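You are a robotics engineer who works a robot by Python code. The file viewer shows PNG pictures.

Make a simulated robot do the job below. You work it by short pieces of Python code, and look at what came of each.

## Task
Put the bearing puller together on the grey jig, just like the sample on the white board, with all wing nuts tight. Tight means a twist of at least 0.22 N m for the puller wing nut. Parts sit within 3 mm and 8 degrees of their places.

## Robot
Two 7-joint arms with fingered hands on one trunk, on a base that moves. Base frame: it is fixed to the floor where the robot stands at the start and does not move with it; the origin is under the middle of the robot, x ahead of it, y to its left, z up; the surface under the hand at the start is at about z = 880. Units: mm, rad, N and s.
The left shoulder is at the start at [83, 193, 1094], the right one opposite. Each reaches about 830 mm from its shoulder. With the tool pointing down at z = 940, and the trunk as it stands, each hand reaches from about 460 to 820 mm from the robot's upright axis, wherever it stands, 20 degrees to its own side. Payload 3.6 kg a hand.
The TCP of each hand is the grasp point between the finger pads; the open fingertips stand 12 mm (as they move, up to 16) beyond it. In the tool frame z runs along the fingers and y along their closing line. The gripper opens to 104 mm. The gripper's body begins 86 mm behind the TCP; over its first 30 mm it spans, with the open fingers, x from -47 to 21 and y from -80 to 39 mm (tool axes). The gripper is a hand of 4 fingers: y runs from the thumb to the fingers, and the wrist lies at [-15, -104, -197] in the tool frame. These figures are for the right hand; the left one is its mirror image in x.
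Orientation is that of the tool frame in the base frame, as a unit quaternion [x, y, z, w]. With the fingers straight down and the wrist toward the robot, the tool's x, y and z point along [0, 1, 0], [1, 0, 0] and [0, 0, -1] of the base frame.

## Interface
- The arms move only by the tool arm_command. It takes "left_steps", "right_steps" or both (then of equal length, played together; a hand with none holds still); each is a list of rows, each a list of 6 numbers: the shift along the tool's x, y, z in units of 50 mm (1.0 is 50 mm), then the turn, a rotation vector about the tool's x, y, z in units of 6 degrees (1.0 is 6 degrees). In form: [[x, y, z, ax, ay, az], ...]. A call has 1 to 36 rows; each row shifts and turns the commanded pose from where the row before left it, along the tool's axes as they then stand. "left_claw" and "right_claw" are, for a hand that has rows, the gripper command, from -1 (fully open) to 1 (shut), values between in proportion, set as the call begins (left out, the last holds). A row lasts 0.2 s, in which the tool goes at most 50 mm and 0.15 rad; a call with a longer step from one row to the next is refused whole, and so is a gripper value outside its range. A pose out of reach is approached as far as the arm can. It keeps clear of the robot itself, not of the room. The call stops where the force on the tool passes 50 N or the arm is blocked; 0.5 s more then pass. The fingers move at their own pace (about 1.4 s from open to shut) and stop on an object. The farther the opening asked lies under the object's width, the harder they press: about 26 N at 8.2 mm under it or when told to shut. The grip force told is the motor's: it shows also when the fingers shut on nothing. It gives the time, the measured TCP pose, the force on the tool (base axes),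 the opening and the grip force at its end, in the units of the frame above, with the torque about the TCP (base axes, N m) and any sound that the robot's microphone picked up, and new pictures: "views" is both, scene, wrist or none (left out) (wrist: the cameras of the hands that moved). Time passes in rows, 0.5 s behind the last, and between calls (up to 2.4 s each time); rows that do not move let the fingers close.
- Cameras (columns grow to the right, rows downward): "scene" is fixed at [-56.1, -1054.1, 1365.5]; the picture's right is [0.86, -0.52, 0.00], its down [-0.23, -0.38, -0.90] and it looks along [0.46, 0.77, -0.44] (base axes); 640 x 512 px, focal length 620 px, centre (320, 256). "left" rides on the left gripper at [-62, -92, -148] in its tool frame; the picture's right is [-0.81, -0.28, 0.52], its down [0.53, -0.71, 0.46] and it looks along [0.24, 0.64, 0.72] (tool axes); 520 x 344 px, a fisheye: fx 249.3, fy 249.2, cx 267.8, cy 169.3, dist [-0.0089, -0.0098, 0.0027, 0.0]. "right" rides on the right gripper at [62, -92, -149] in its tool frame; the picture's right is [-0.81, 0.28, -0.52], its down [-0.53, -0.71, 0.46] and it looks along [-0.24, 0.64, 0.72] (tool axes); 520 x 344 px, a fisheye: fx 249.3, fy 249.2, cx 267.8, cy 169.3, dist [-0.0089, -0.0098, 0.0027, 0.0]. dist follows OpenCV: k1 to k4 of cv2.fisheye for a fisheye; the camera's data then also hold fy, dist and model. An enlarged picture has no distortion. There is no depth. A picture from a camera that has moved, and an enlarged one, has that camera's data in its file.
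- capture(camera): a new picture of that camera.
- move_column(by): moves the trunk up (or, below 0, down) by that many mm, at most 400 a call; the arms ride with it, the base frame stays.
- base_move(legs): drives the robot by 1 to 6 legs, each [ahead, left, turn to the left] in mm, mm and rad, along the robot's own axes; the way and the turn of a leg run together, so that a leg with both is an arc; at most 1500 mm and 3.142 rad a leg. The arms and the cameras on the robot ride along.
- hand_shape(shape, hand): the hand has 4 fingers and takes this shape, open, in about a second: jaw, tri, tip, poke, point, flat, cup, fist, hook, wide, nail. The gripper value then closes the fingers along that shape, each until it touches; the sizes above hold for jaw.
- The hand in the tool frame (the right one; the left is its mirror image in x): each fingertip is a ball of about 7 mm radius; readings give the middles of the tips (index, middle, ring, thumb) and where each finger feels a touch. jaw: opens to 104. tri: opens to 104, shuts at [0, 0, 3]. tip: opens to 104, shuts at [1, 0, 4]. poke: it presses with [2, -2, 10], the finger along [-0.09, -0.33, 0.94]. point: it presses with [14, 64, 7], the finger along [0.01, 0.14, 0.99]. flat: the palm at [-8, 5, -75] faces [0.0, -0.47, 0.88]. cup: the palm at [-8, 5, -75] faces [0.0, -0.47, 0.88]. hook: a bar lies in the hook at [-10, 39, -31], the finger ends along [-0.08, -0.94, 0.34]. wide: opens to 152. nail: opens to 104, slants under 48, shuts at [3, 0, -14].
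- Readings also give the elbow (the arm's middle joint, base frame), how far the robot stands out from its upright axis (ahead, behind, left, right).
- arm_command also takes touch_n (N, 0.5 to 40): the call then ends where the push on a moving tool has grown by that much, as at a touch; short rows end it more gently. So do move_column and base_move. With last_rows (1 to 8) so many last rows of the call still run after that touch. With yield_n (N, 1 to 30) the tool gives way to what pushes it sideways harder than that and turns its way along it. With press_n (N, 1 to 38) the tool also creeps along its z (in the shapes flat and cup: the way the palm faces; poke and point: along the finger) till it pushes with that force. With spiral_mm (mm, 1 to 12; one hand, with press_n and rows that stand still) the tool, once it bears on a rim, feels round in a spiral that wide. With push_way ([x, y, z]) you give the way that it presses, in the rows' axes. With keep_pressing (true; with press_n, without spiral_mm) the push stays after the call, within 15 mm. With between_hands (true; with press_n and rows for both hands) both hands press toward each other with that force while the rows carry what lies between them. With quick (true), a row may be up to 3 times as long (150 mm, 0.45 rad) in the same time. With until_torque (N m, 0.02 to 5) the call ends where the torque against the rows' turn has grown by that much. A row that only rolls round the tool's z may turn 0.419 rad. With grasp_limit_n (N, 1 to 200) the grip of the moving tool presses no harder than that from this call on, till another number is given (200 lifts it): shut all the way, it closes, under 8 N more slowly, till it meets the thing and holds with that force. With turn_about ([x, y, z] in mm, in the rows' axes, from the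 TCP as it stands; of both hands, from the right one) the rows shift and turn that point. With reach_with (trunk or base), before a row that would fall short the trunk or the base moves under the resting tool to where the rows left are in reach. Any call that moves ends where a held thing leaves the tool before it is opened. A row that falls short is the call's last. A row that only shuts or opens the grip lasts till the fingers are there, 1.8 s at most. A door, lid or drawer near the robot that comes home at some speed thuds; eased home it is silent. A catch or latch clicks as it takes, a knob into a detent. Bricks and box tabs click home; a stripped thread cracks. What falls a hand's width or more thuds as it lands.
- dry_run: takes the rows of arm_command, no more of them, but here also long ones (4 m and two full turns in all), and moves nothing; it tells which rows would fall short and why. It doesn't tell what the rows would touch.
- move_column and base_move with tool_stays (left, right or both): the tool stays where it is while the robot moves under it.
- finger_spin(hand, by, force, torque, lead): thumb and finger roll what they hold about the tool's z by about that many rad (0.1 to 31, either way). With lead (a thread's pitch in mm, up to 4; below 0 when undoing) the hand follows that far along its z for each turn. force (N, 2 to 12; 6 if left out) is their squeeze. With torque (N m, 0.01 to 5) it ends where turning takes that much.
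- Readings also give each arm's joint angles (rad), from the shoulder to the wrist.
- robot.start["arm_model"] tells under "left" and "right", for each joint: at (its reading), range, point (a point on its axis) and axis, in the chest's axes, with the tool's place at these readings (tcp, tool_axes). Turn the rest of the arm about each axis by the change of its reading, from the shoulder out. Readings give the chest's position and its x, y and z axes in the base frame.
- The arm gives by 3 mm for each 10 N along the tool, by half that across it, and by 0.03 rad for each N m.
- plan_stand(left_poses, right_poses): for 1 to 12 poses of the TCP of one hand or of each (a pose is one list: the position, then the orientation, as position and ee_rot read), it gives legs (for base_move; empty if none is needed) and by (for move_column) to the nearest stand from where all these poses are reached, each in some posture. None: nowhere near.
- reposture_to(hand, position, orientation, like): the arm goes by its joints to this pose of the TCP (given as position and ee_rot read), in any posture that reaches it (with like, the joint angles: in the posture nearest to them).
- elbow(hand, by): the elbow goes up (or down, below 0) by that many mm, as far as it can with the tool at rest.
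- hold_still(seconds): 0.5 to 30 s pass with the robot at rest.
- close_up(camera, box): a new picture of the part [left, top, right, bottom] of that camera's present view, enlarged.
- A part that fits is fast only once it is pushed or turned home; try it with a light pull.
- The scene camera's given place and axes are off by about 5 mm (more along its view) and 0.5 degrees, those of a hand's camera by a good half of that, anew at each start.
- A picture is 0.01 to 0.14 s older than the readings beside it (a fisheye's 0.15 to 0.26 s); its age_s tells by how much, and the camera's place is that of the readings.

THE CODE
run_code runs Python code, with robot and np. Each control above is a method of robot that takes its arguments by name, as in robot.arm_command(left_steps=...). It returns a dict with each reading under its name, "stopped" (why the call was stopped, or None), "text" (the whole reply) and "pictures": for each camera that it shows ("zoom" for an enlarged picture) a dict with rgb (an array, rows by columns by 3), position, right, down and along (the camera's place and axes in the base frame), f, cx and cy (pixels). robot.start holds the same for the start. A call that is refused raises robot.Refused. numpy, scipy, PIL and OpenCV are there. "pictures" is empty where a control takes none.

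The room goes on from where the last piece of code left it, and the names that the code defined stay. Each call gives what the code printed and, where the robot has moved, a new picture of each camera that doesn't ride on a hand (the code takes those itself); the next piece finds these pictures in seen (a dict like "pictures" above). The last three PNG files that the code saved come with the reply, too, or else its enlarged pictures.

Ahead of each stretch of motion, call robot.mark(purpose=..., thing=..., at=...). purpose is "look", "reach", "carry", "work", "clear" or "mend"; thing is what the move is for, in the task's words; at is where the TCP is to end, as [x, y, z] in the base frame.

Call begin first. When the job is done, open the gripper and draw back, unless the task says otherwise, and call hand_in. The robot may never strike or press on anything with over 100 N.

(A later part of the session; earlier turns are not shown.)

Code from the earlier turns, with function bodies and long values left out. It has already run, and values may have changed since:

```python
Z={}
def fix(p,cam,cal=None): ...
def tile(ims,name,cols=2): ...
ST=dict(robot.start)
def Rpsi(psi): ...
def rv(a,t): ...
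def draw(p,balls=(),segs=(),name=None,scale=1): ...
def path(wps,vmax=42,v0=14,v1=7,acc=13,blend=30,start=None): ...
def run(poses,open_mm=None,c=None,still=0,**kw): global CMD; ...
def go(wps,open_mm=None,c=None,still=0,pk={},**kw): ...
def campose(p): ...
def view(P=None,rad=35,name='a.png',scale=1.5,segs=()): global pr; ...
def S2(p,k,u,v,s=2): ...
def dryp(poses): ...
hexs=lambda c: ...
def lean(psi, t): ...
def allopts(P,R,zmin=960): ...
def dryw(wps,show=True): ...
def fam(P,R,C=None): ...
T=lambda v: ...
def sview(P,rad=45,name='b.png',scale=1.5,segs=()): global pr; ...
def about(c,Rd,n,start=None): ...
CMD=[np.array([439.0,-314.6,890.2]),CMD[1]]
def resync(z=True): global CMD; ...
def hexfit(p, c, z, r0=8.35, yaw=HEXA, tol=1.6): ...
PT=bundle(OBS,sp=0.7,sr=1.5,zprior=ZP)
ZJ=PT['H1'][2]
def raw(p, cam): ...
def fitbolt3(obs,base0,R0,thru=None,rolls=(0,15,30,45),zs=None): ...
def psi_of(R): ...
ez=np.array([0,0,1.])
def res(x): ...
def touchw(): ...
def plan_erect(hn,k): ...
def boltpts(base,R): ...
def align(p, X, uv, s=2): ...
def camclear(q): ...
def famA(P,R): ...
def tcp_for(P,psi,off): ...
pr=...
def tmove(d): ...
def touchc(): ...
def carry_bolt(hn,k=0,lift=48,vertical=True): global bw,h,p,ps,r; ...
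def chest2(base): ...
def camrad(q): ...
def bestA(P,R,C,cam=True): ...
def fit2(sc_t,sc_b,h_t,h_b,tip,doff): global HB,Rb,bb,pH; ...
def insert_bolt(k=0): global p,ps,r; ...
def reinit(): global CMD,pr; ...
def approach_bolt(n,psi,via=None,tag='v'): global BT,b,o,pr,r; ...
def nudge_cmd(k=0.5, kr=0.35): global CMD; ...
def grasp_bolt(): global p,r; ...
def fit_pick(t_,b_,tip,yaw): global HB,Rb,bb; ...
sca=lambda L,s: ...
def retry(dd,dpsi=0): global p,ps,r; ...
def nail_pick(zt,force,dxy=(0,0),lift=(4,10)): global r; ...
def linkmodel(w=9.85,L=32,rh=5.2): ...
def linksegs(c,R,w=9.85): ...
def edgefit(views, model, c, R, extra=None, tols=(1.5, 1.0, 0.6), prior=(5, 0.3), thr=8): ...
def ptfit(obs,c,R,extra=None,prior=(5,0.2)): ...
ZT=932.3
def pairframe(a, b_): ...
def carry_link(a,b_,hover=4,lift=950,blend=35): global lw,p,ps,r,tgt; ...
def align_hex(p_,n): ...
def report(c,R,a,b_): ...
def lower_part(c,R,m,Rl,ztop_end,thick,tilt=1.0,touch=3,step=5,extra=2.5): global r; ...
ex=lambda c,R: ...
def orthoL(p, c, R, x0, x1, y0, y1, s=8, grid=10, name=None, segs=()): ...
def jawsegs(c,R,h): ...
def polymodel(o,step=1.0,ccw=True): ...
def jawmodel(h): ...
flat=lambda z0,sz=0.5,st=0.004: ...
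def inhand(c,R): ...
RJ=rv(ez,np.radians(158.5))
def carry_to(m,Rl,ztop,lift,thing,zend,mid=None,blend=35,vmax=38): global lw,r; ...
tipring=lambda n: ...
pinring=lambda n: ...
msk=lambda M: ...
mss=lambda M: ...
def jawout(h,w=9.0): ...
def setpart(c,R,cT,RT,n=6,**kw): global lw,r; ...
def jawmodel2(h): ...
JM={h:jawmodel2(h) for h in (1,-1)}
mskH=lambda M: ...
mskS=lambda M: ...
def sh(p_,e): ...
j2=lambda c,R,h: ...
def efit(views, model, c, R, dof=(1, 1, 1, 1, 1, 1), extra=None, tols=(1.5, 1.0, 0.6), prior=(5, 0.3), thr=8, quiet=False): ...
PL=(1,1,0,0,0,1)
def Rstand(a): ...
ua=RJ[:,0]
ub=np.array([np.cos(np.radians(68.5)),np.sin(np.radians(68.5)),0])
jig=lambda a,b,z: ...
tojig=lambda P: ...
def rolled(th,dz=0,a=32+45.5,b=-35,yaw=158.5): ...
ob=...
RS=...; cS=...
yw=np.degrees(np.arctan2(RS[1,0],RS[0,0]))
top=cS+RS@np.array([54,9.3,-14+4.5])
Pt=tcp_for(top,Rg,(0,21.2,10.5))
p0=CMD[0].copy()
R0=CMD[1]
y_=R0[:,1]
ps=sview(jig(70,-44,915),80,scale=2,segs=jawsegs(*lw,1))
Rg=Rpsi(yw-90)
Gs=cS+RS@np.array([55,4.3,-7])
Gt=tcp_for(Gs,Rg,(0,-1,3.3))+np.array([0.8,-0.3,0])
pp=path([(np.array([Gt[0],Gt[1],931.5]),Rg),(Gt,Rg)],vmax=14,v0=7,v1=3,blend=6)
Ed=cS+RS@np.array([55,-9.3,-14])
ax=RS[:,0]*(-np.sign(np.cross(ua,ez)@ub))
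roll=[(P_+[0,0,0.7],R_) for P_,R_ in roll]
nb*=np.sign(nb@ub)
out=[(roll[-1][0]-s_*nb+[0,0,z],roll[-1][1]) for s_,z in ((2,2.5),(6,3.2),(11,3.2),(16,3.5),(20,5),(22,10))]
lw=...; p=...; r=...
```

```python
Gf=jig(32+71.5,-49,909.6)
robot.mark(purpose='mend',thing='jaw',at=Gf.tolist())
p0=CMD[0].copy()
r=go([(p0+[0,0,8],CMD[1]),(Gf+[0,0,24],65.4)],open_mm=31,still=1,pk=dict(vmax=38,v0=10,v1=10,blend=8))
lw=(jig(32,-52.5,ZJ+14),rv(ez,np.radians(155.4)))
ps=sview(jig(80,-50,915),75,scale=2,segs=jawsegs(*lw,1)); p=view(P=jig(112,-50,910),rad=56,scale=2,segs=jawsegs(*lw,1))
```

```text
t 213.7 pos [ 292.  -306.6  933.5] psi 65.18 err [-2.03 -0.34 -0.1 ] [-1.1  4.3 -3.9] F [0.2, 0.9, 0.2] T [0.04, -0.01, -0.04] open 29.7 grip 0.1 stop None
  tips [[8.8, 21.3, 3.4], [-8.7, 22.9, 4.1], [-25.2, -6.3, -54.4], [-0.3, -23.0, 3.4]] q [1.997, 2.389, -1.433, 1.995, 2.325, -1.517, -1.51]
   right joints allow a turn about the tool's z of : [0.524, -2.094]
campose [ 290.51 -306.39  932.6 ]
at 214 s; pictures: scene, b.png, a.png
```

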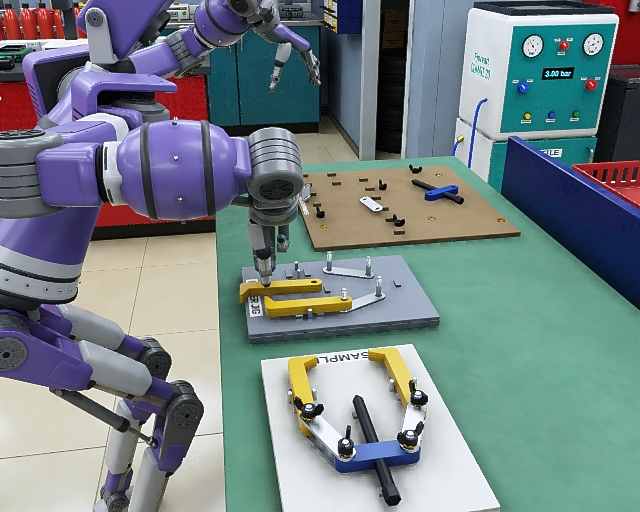

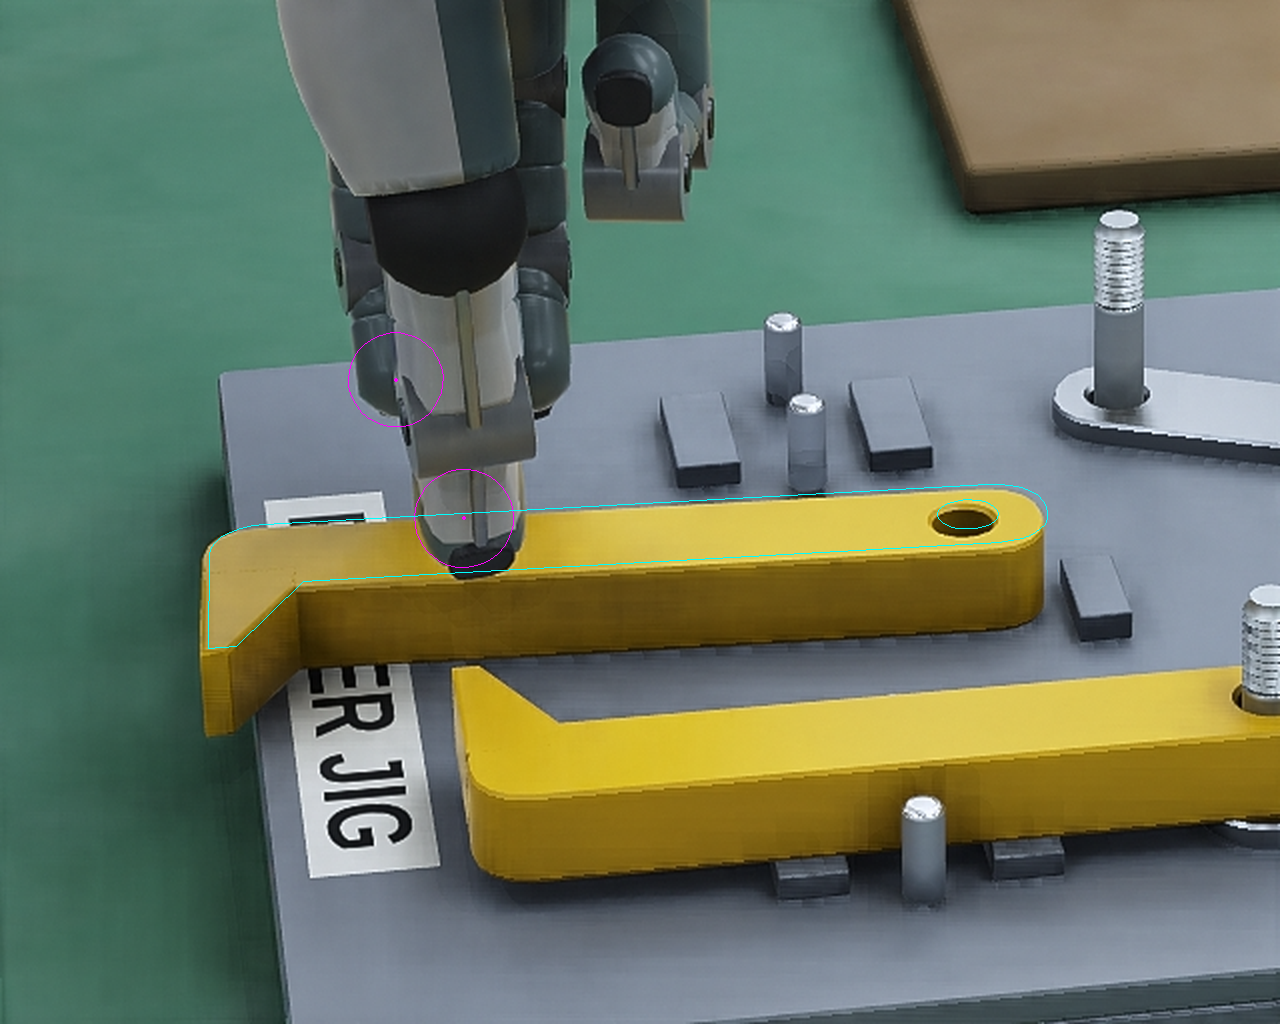

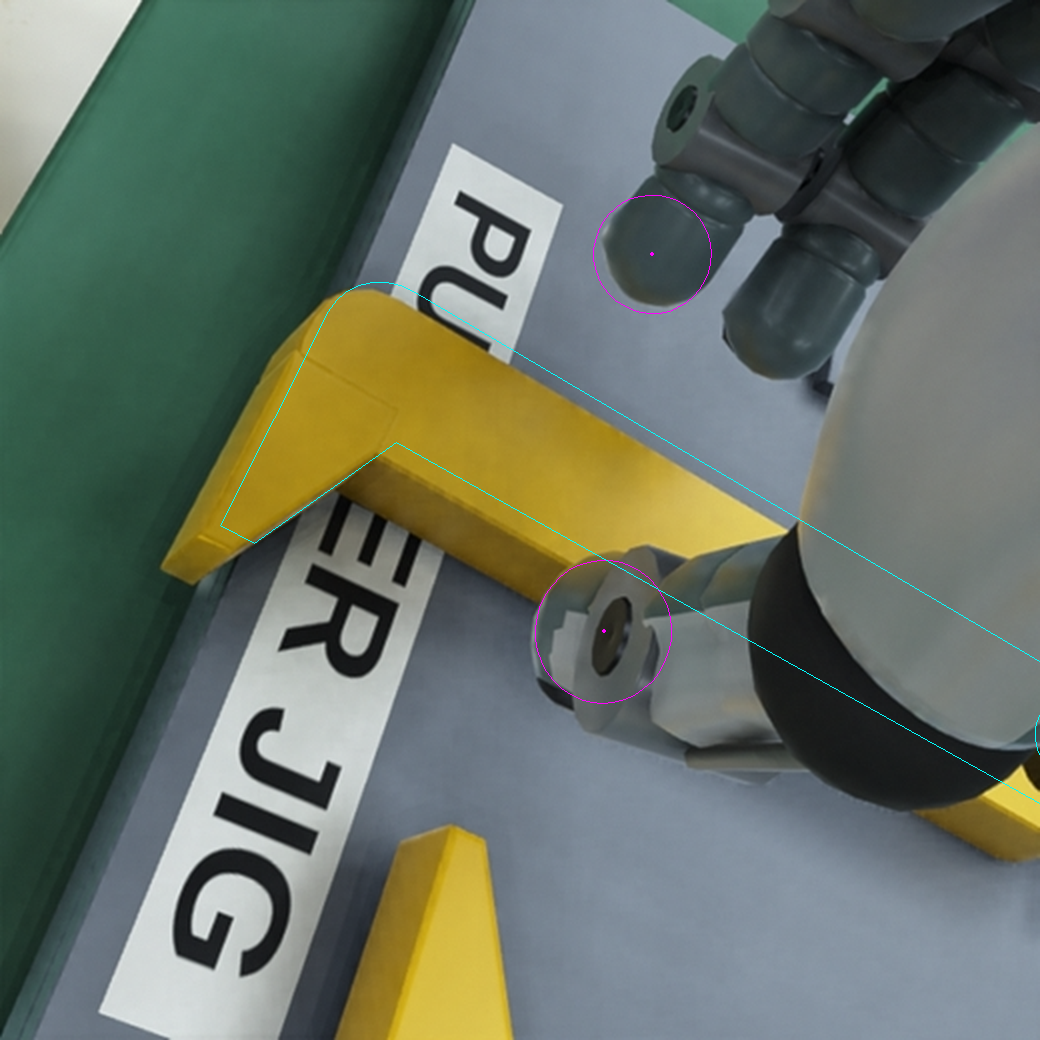

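```python
top=lambda M:(M[:,2]==0)
c,R=efit([(ps,lambda M:top(M)&((M[:,0]>85)|(M[:,0]<60)))],JM[1],*lw,dof=PL,tols=(3,2,1.2,.6))
ch,Rh=efit([(p,lambda M:top(M)&(M[:,0]>80))],JM[1],c,R,dof=PL,tols=(2,1.2,.6)); H=inhand(ch,Rh)
yw=np.degrees(np.arctan2(R[1,0],R[0,0])); print(tojig(c),yw, CMD[1].T@(c-CMD[0]))
P_,R_=campose(pr); g=ch+71.5*Rh[:,0]; d=R_.T@(g-P_); print(d)
Gt=tmove((d[0],d[1]+1.0,0)); Gt[2]=910.6; Rg=Rpsi(yw-90+0.2)
r=go([(np.array([Gt[0],Gt[1],925]),Rg),(Gt,Rg)],pk=dict(vmax=12,v0=7,v1=2.5,blend=4),touch_n=3)
if r['stopped']: resync()
r=run([],c=1,still=1,grasp_limit_n=18)
p=view(P=CMD[0],rad=80,scale=2); pJ0=p; prJ0=pr
ch,Rh=efit([(p,lambda M:top(M)&(M[:,0]>84))],JM[1],ch,Rh,dof=PL,tols=(2,1.2,.6)); HJ0=inhand(ch,Rh); print(campose(pr)[0])
r=run([(CMD[0]+[0,0,z],CMD[1]) for z in (1,2.5,4.5,7)],still=2)
lw=(CMD[0]+CMD[1]@HJ0[0],CMD[1]@HJ0[1])
ps=sview(jig(80,-50,915),75,scale=2,segs=jawsegs(*lw,1)); p=view(P=CMD[0],rad=80,scale=2,segs=jawsegs(*lw,1))
```

```text
fit [ 357.62 -336.74  911.6 ] yaw 154.96 pitch 0.0 roll 0.0 med 0.11 [244]
fit [ 357.24 -336.07  911.6 ] yaw 156.03 pitch 0.0 roll 0.0 med 0.21 [87]
in hand [-73.1    1.27  20.74] [ -3.14  -3.41 -16.65]
[ 33.2 -54.1 911.6] 154.96145711606258 [-70.5   -1.25  22.  ]
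[-1.61  0.08 20.99]
t 215.1 pos [ 293.9 -307.1  911. ] psi 65.18 err [-2.05 -1.16  0.4 ] [0.9 3.9 0.3] F [0.1, -0.3, -1.0] T [0.01, 0.03, -0.01] open 29.7 grip 0.1 stop None
  tips [[8.8, 21.3, 3.4], [-8.7, 22.9, 4.1], [-25.2, -6.3, -54.4], [-0.3, -23.0, 3.4]] q [2.009, 2.382, -1.508, 2.002, 2.292, -1.466, -1.539]
   right joints allow a turn about the tool's z of : [0.524, -2.094]
t 216.4 pos [ 293.7 -307.2  910.7] psi 65.29 err [-2.25 -1.26  0.1 ] [0.9 3.9 2.2] F [0.3, 0.2, 0.3] T [0.0, -0.01, 0.04] open 15.4 grip 18.0 stop None
  tips [[9.5, 12.8, 2.7], [-9.6, 13.1, 4.3], [-25.3, -7.0, -56.8], [0.1, -16.5, 2.4]] q [2.009, 2.382, -1.508, 2.002, 2.292, -1.466, -1.541]
   left_mean force : [0.17, 0.0, 0.03]
   right_mean force : [-0.08, 0.15, 0.24]
   right_touch : [[8.9, 7.7, 2.4], [-9.7, 8.6, 4.5], None, [-0.1, -11.3, 2.3]]
   right joints allow a turn about the tool's z of : [0.524, -2.094]
fit [ 356.66 -337.3   911.6 ] yaw 155.51 pitch 0.0 roll 0.0 med 0.14 [58]
in hand [-69.53  -2.06  -2.57] [-1.74 -3.11 -5.1 ]
[ 294.4  -306.28  909.25]
t 217.8 pos [ 294.1 -305.4  918.1] psi 65.29 err [-1.85  0.54  0.5 ] [0.9 3.9 2.2] F [0.3, 0.1, -2.5] T [0.02, 0.03, 0.01] open 13.2 grip 17.9 stop None
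  tips [[7.7, 13.1, 3.6], [-9.6, 13.1, 4.3], [-25.1, -5.5, -64.6], [0.1, -16.5, 2.4]] q [2.004, 2.382, -1.482, 2.002, 2.304, -1.48, -1.527]
   left_mean force : [-0.08, -0.07, 0.11]
   right_mean force : [-0.61, 0.27, -2.47]
   right_touch : [[8.0, 8.3, 4.2], [-9.2, 8.3, 4.1], None, [-0.6, -11.1, 3.2]]
   right joints allow a turn about the tool's z of : [0.524, -2.094]
campose [ 294.56 -305.98  918.55]
at 218 s; pictures: scene, b.png, a.png
```

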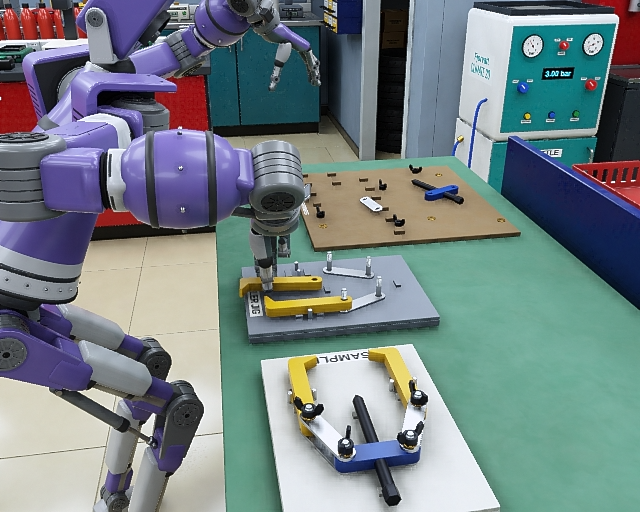

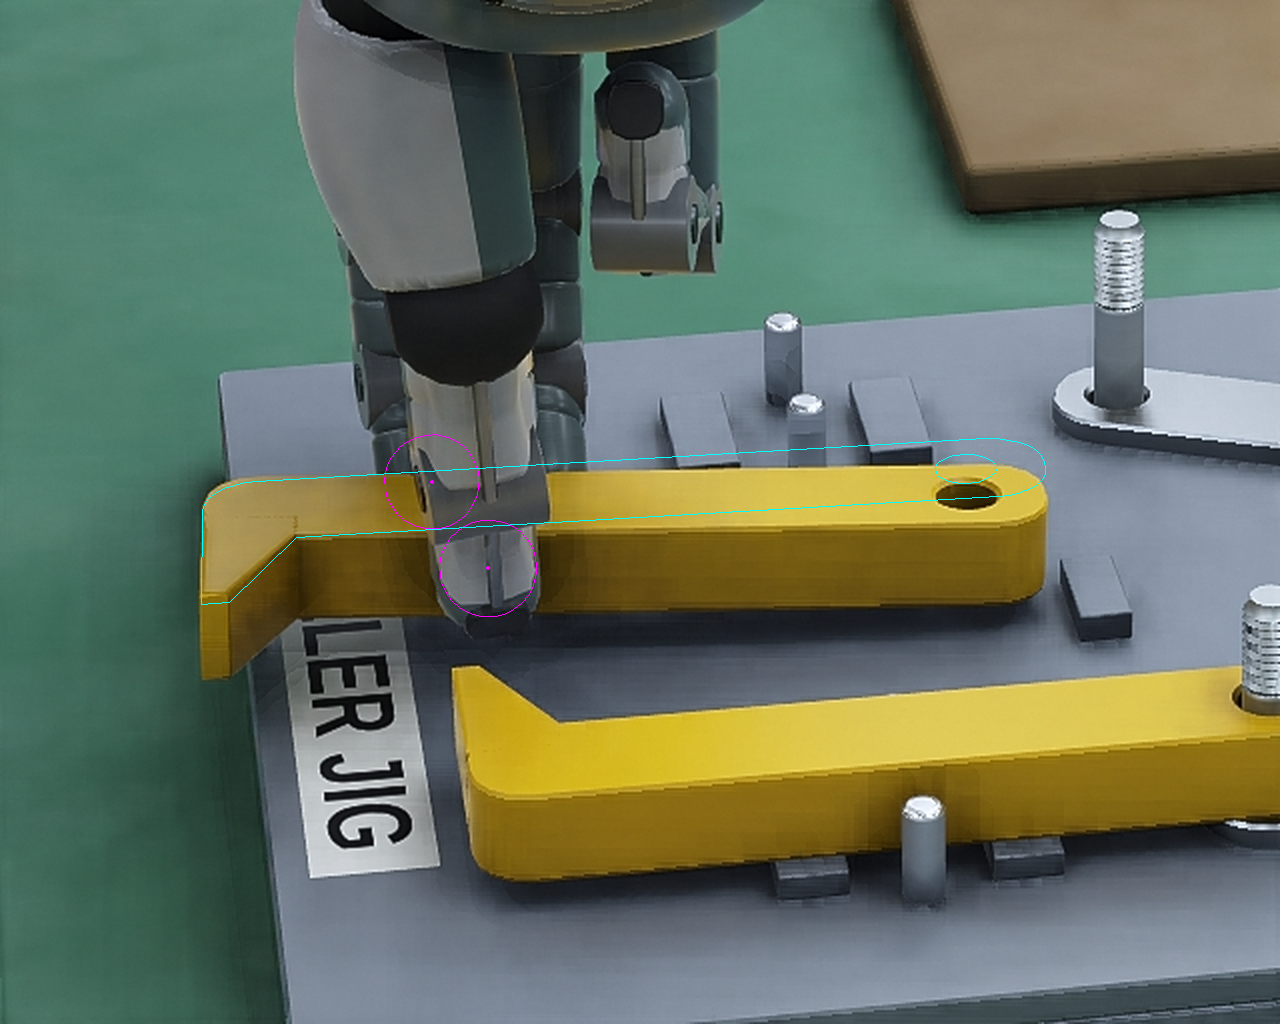

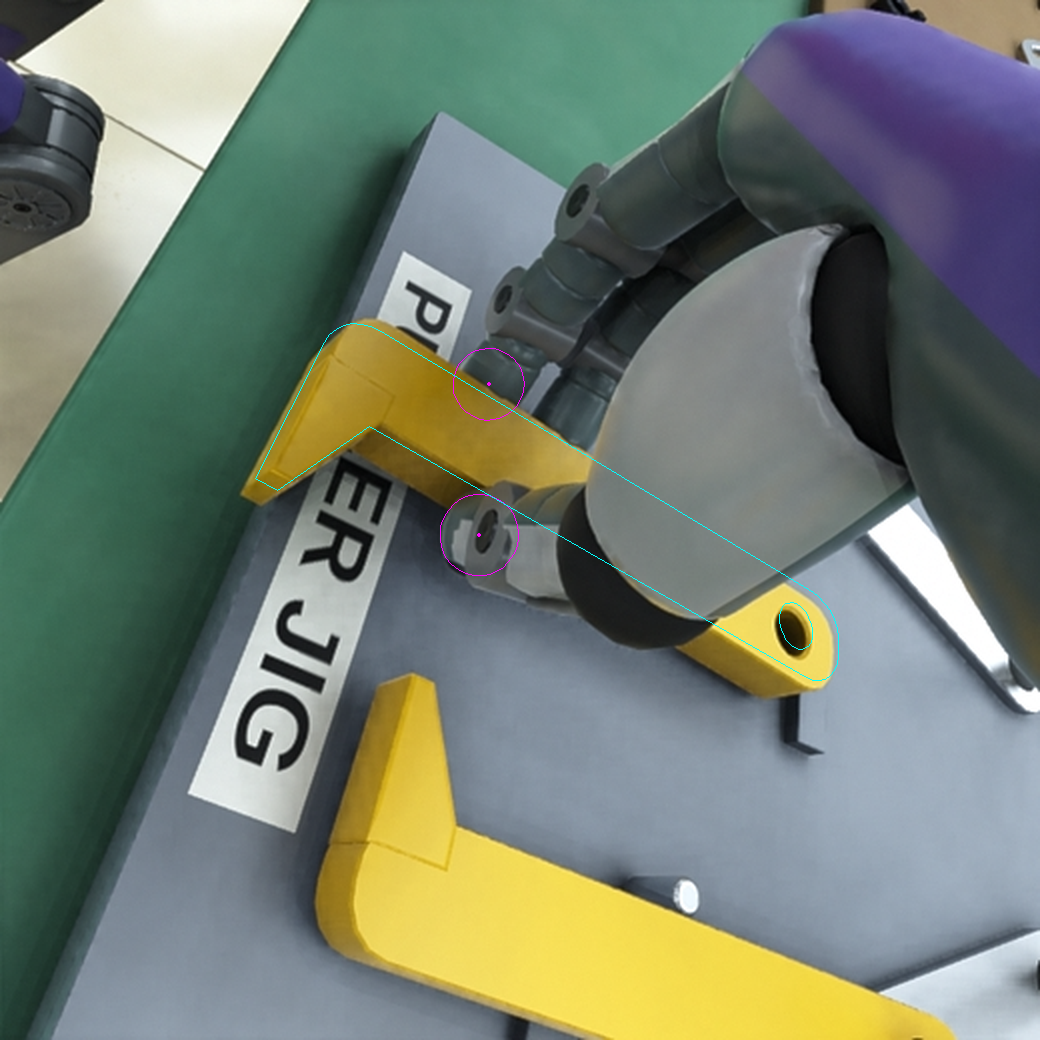

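```python
mH=lambda M:top(M)&((M[:,0]>84)|(M[:,0]<5.5))
mS=lambda M:((M[:,0]>86)|(M[:,0]<55))&(top(M)|(M[:,1]>4))
c,R=efit([(ps,mS),(p,mH)],JM[1],lw[0]-[0,0,4],rv(lw[1][:,1],np.radians(-2))@lw[1],tols=(2,1.2,.6),prior=(3,.05))
D=RJ@R.T; Pt=PT['H1']*[1,1,0]+[0,0,ZT+14+6]+D@(CMD[0]-c); Rt=D@CMD[1]; p0=CMD[0].copy()
pp=path([(p0+[0,0,20],CMD[1]),(0.5*(p0+Pt)*[1,1,0]+[0,0,Pt[2]+3],Rt),(Pt,Rt)],vmax=16,v0=5,v1=4,acc=4,blend=14)
if dryp(pp+[(Pt-[0,0,38],Rt)]):
    robot.mark(purpose='carry',thing='jaw',at=(Pt-[0,0,36]).tolist())
    r=run(pp,still=2); lw=(PT['H1']*[1,1,0]+[0,0,ZT+14+6],RJ); print('camrad',camrad(ST['right_joint angles']))
    sg=jawsegs(*lw,1)+[tipring('H1'),tipring('H2'),pinring('P1'),pinring('P2')]
    ps=sview(lw[0]+45*lw[1][:,0]-[0,0,15],70,scale=2,segs=sg)
    p=view(P=CMD[0]-8*ua,rad=80,scale=2,segs=sg)
```

```text
fit [ 357.55 -336.87  916.33] yaw 156.30 pitch 2.9 roll 0.1 med 0.10 [309, 50]
dry: 10 every row is in reach
t 220.2 pos [ 345.6 -271.8  949.6] psi 67.27 err [ 0.03 -1.74 -0.48] [-2.6  5.1 -1.6] F [-0.5, -0.3, -2.0] T [0.04, 0.03, -0.02] open 13.2 grip 17.8 stop None
  tips [[8.0, 12.3, 4.5], [-7.2, 12.2, 4.0], [-24.7, -3.6, -66.3], [-1.0, -16.3, 2.9]] q [1.99, 2.29, -1.337, 2.094, 2.335, -1.421, -1.367]
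   left_mean force : [0.46, -0.09, -0.32]
   right_mean force : [-0.17, 0.19, -2.48]
   right_touch : [[8.4, 8.2, 4.5], [-7.1, 8.1, 4.0], None, [-0.4, -11.7, 3.4]]
   right joints allow a turn about the tool's z of : [1.222, -2.269]
camrad 57.17291784819108
campose [ 344.6  -269.88  949.62]
at 220 s; pictures: scene, b.png, a.png
```

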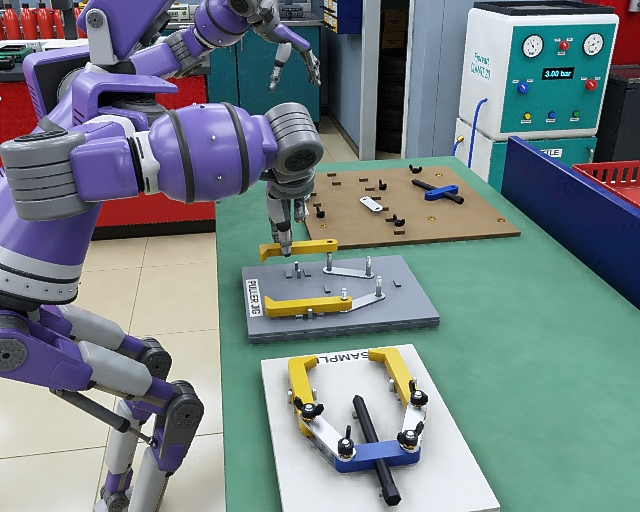

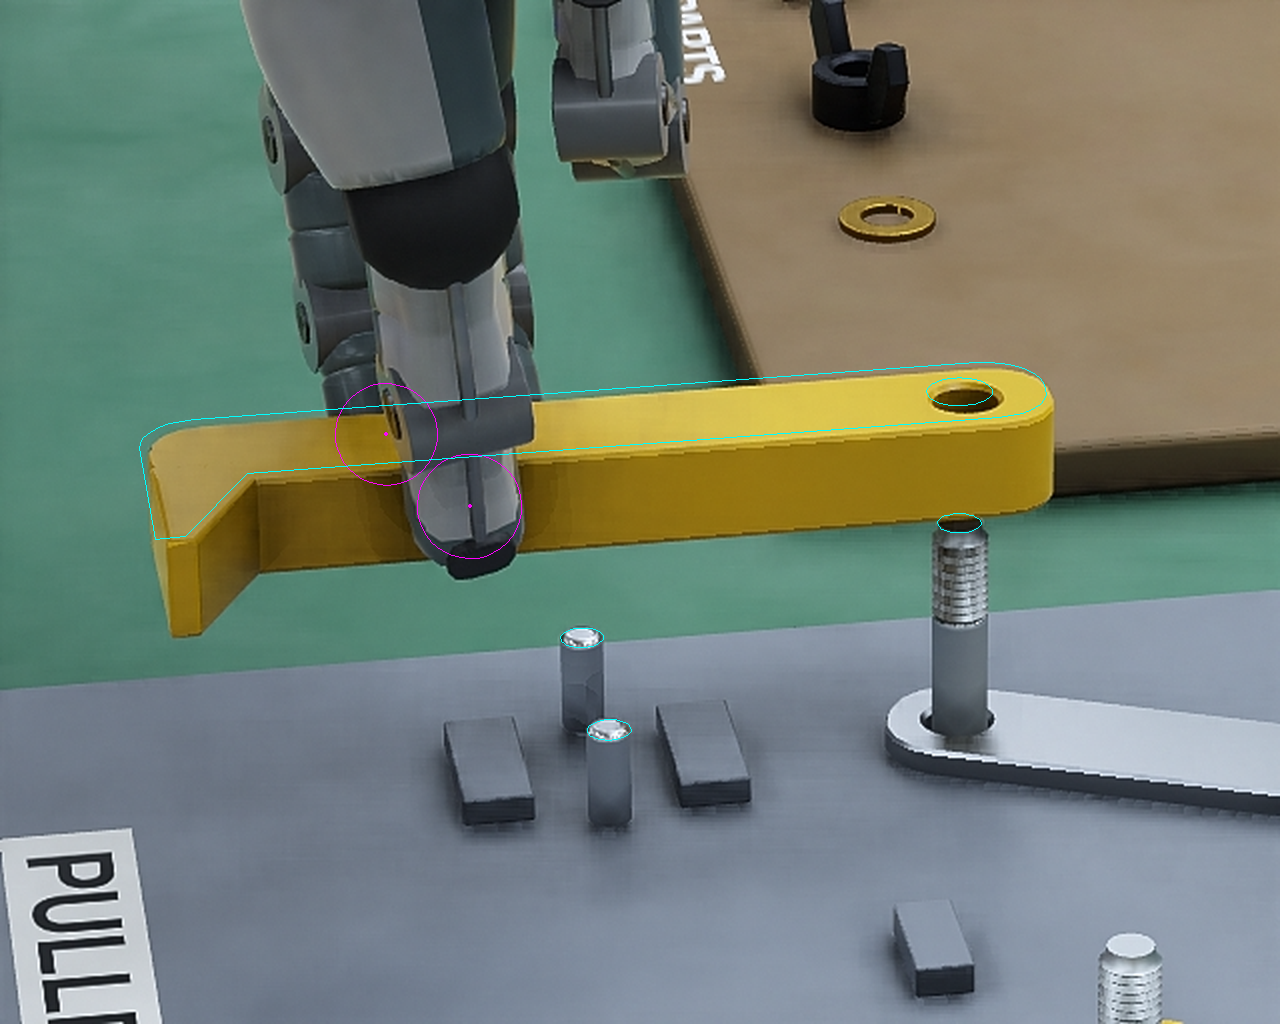

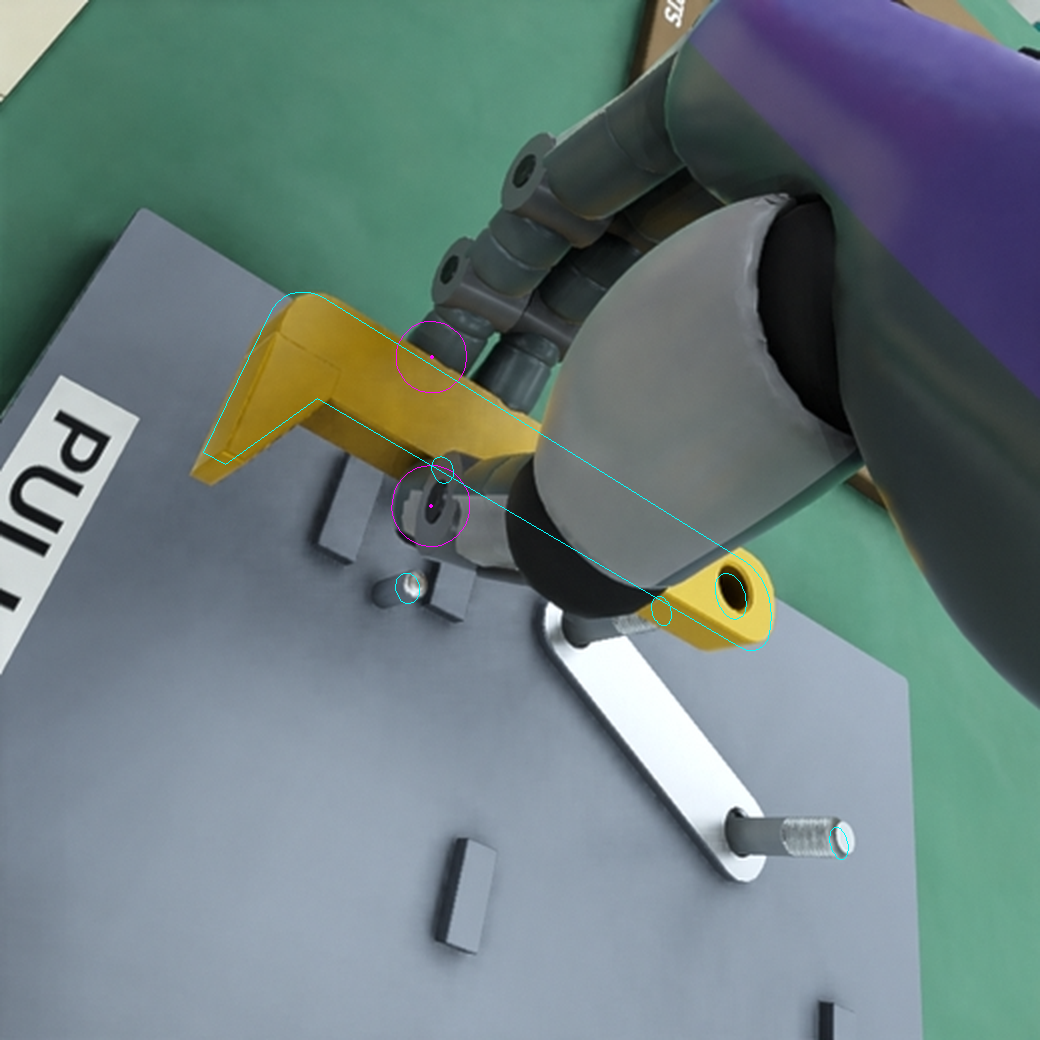

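```python
q1,e1=align(p,PT['P2'],(412,585)); q2,e2=align(p,PT['H2']*[1,1,0]+[0,0,ZT],(843,838)); print(e1,e2)
pH=sh(p,(e1+e2)/2)
ob=[S2(ps,(0,0,0),967,399),S2(ps,(111.9,27,0),168,541),S2(ps,(107.9,27,0),196,540),S2(ps,(98.3,9.2,0),257,481),S2(ps,(111.9,27,-14),172,636),S2(pH,(0,0,0),735,588),S2(pH,(98.3,9.2,0),323,399)]
c,R=ptfit(ob,*lw,prior=(3,0.1)); print(tojig(c),np.degrees(np.arcsin(R[2,:2])),np.degrees(np.arctan2(R[1,0],R[0,0])))
c,R=efit([(ps,mS),(pH,lambda M:top(M)&((M[:,0]>84)&(M[:,0]<110)|(M[:,0]<5.5)))],JM[1],c,R,tols=(1.2,.8,.6),prior=(2,.05)); print('hole bottom',tojig(c-14*R[:,2]))
draw(pH,(),jawsegs(c,R,1)+[tipring('H2'),pinring('P2')],name='a.png',scale=2)
```

```text
[-0.71 -0.61 -0.56] [-0.68 -0.96 -0.8 ]
[ -1.1   1.4 950.8] [-0.19  3.15] 159.2501972842357
fit [ 410.3  -297.38  950.48] yaw 159.46 pitch 0.5 roll 0.6 med 0.12 [332, 105]
hole bottom [ -1.3   1.7 936.5]
at 220 s; pictures: a.png
```

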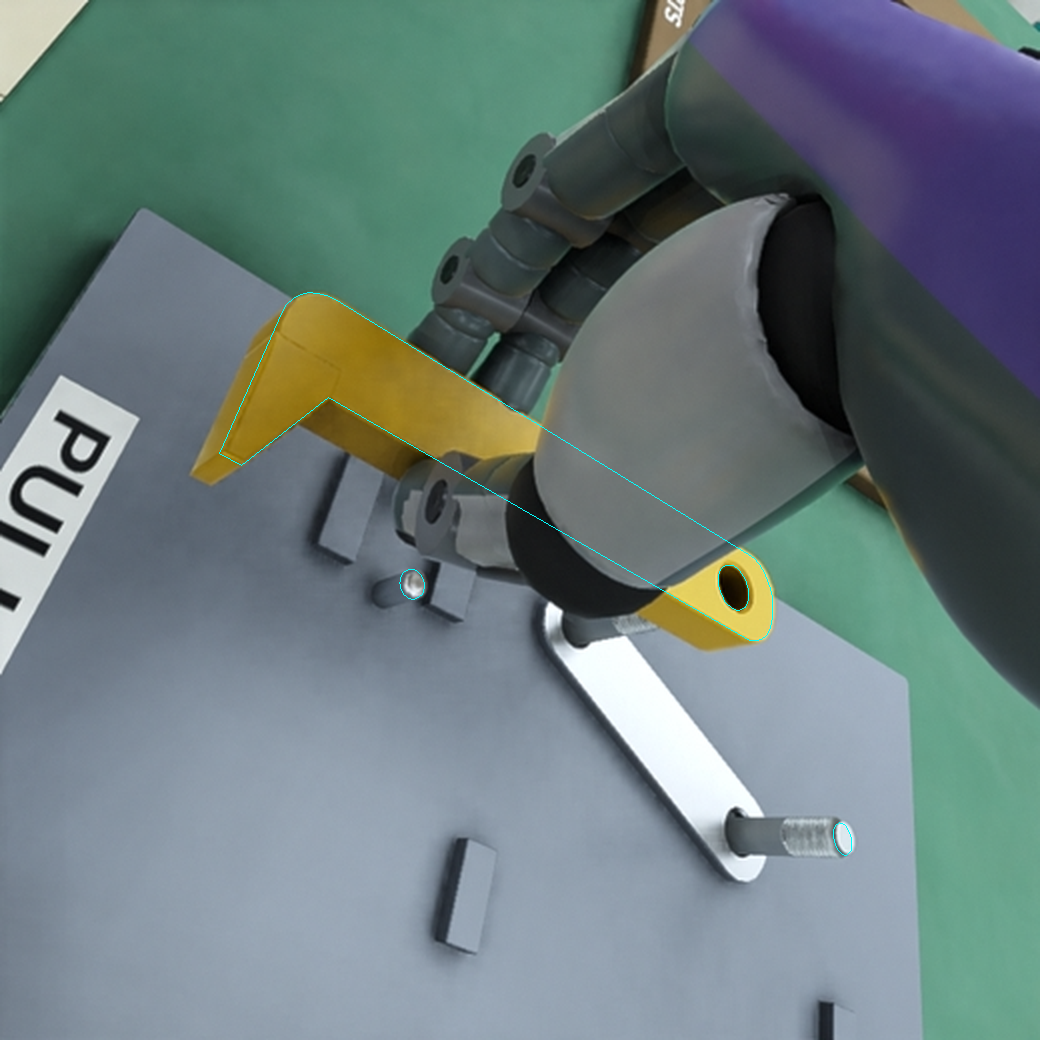

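```python
Rfull=RJ@R.T; D=Rfull; Pt=PT['H1']*[1,1,0]+[0,0,c[2]]+0.2*ua+D@(CMD[0]-c); Rt=D@CMD[1]; ztop0=c[2]
r=run([(Pt-[0,0,z],Rt) for z in (0,1.5,3.5,6,9,11)],touch_n=1.5,still=1)
if r['stopped']: resync()
lw=(PT['H1']*[1,1,0]+[0,0,ztop0-(Pt[2]-CMD[0][2])],RJ)
ps=sview(lw[0]+45*lw[1][:,0]-[0,0,10],70,scale=2,segs=jawsegs(*lw,1))
```

```text
t 221.8 pos [ 342.  -270.1  938.4] psi 66.35 err [-1.85  0.02 -0.04] [ 2.5  1.1 -0.9] F [0.7, 0.0, -2.6] T [-0.01, 0.05, -0.01] open 13.2 grip 17.4 stop None
  tips [[9.4, 11.9, 4.1], [-7.2, 12.2, 4.0], [-24.7, -3.6, -66.3], [0.3, -16.1, 3.3]] q [2.004, 2.309, -1.389, 2.103, 2.327, -1.384, -1.393]
   right_touch : [[9.1, 7.4, 4.5], [-7.4, 7.4, 4.6], None, [-0.1, -10.7, 3.3]]
   right joints allow a turn about the tool's z of : [0.698, -2.443]
campose [ 341.48 -271.17  939.03]
at 222 s; pictures: scene, b.png
```

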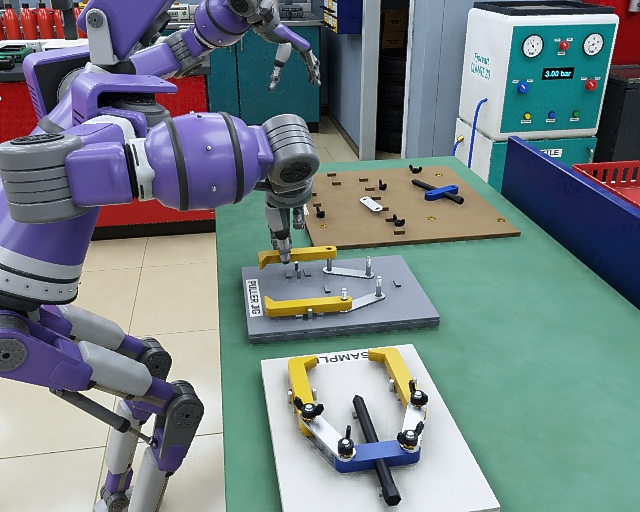

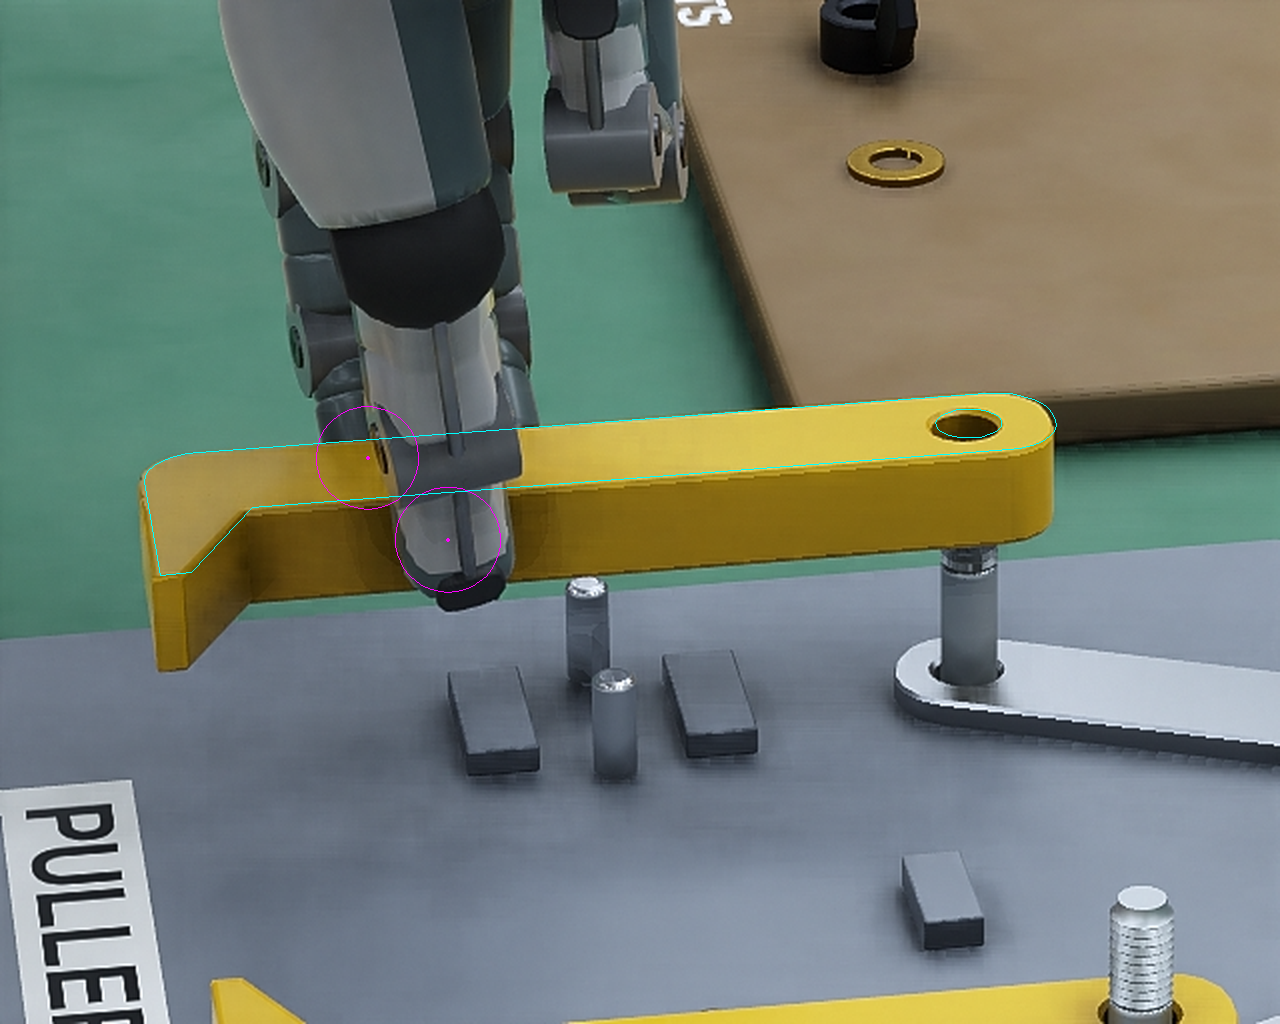

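```python
drop=lw[0][2]-915.6; p0=CMD[0].copy()
r=run([(p0-[0,0,z],CMD[1]) for z in (4,9,14,18,drop-3,drop-1,drop+0.5,drop+2)],touch_n=2.5)
if r['stopped']: resync()
print('left',drop-(p0[2]-CMD[0][2]))
lw=(PT['H1']*[1,1,0]+[0,0,915.6],RJ)
ps=sview(lw[0]+45*lw[1][:,0]+[0,0,5],70,scale=2,segs=jawsegs(*lw,1)+[tipring('H1')])
tile([draw(fix(Z['v8C'],'right'),scale=2)],'a.png',1)
```

```text
t 224.0 pos [ 343.2 -271.1  915. ] psi 66.35 err [-0.65 -0.98  2.44] [ 2.5  1.1 -0.9] F [0.1, 0.1, -3.0] T [0.07, 0.02, 0.02] open 13.3 grip 17.6 stop stopped in row 8 (right hand): the force on the tool changed by as much as was asked; the commanded pose now lies on the row's line, as far along as the tool got
  tips [[8.9, 13.6, 4.4], [-7.2, 12.2, 4.0], [-24.7, -3.6, -66.3], [0.3, -16.1, 3.3]] q [2.007, 2.306, -1.47, 2.11, 2.293, -1.328, -1.431]
   right_touch : [[9.2, 8.2, 3.7], [-6.8, 8.4, 3.9], None, [0.1, -11.0, 4.0]]
   right joints allow a turn about the tool's z of : [0.698, -2.443]
   stopped in row 8 (right hand) : the force on the tool changed by as much as was asked; the commanded pose now lies on the row's line, as far along as the tool got
left 0.4428183439207487
campose [ 342.67 -270.36  914.13]
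at 224 s; pictures: scene, b.png, a.png
```

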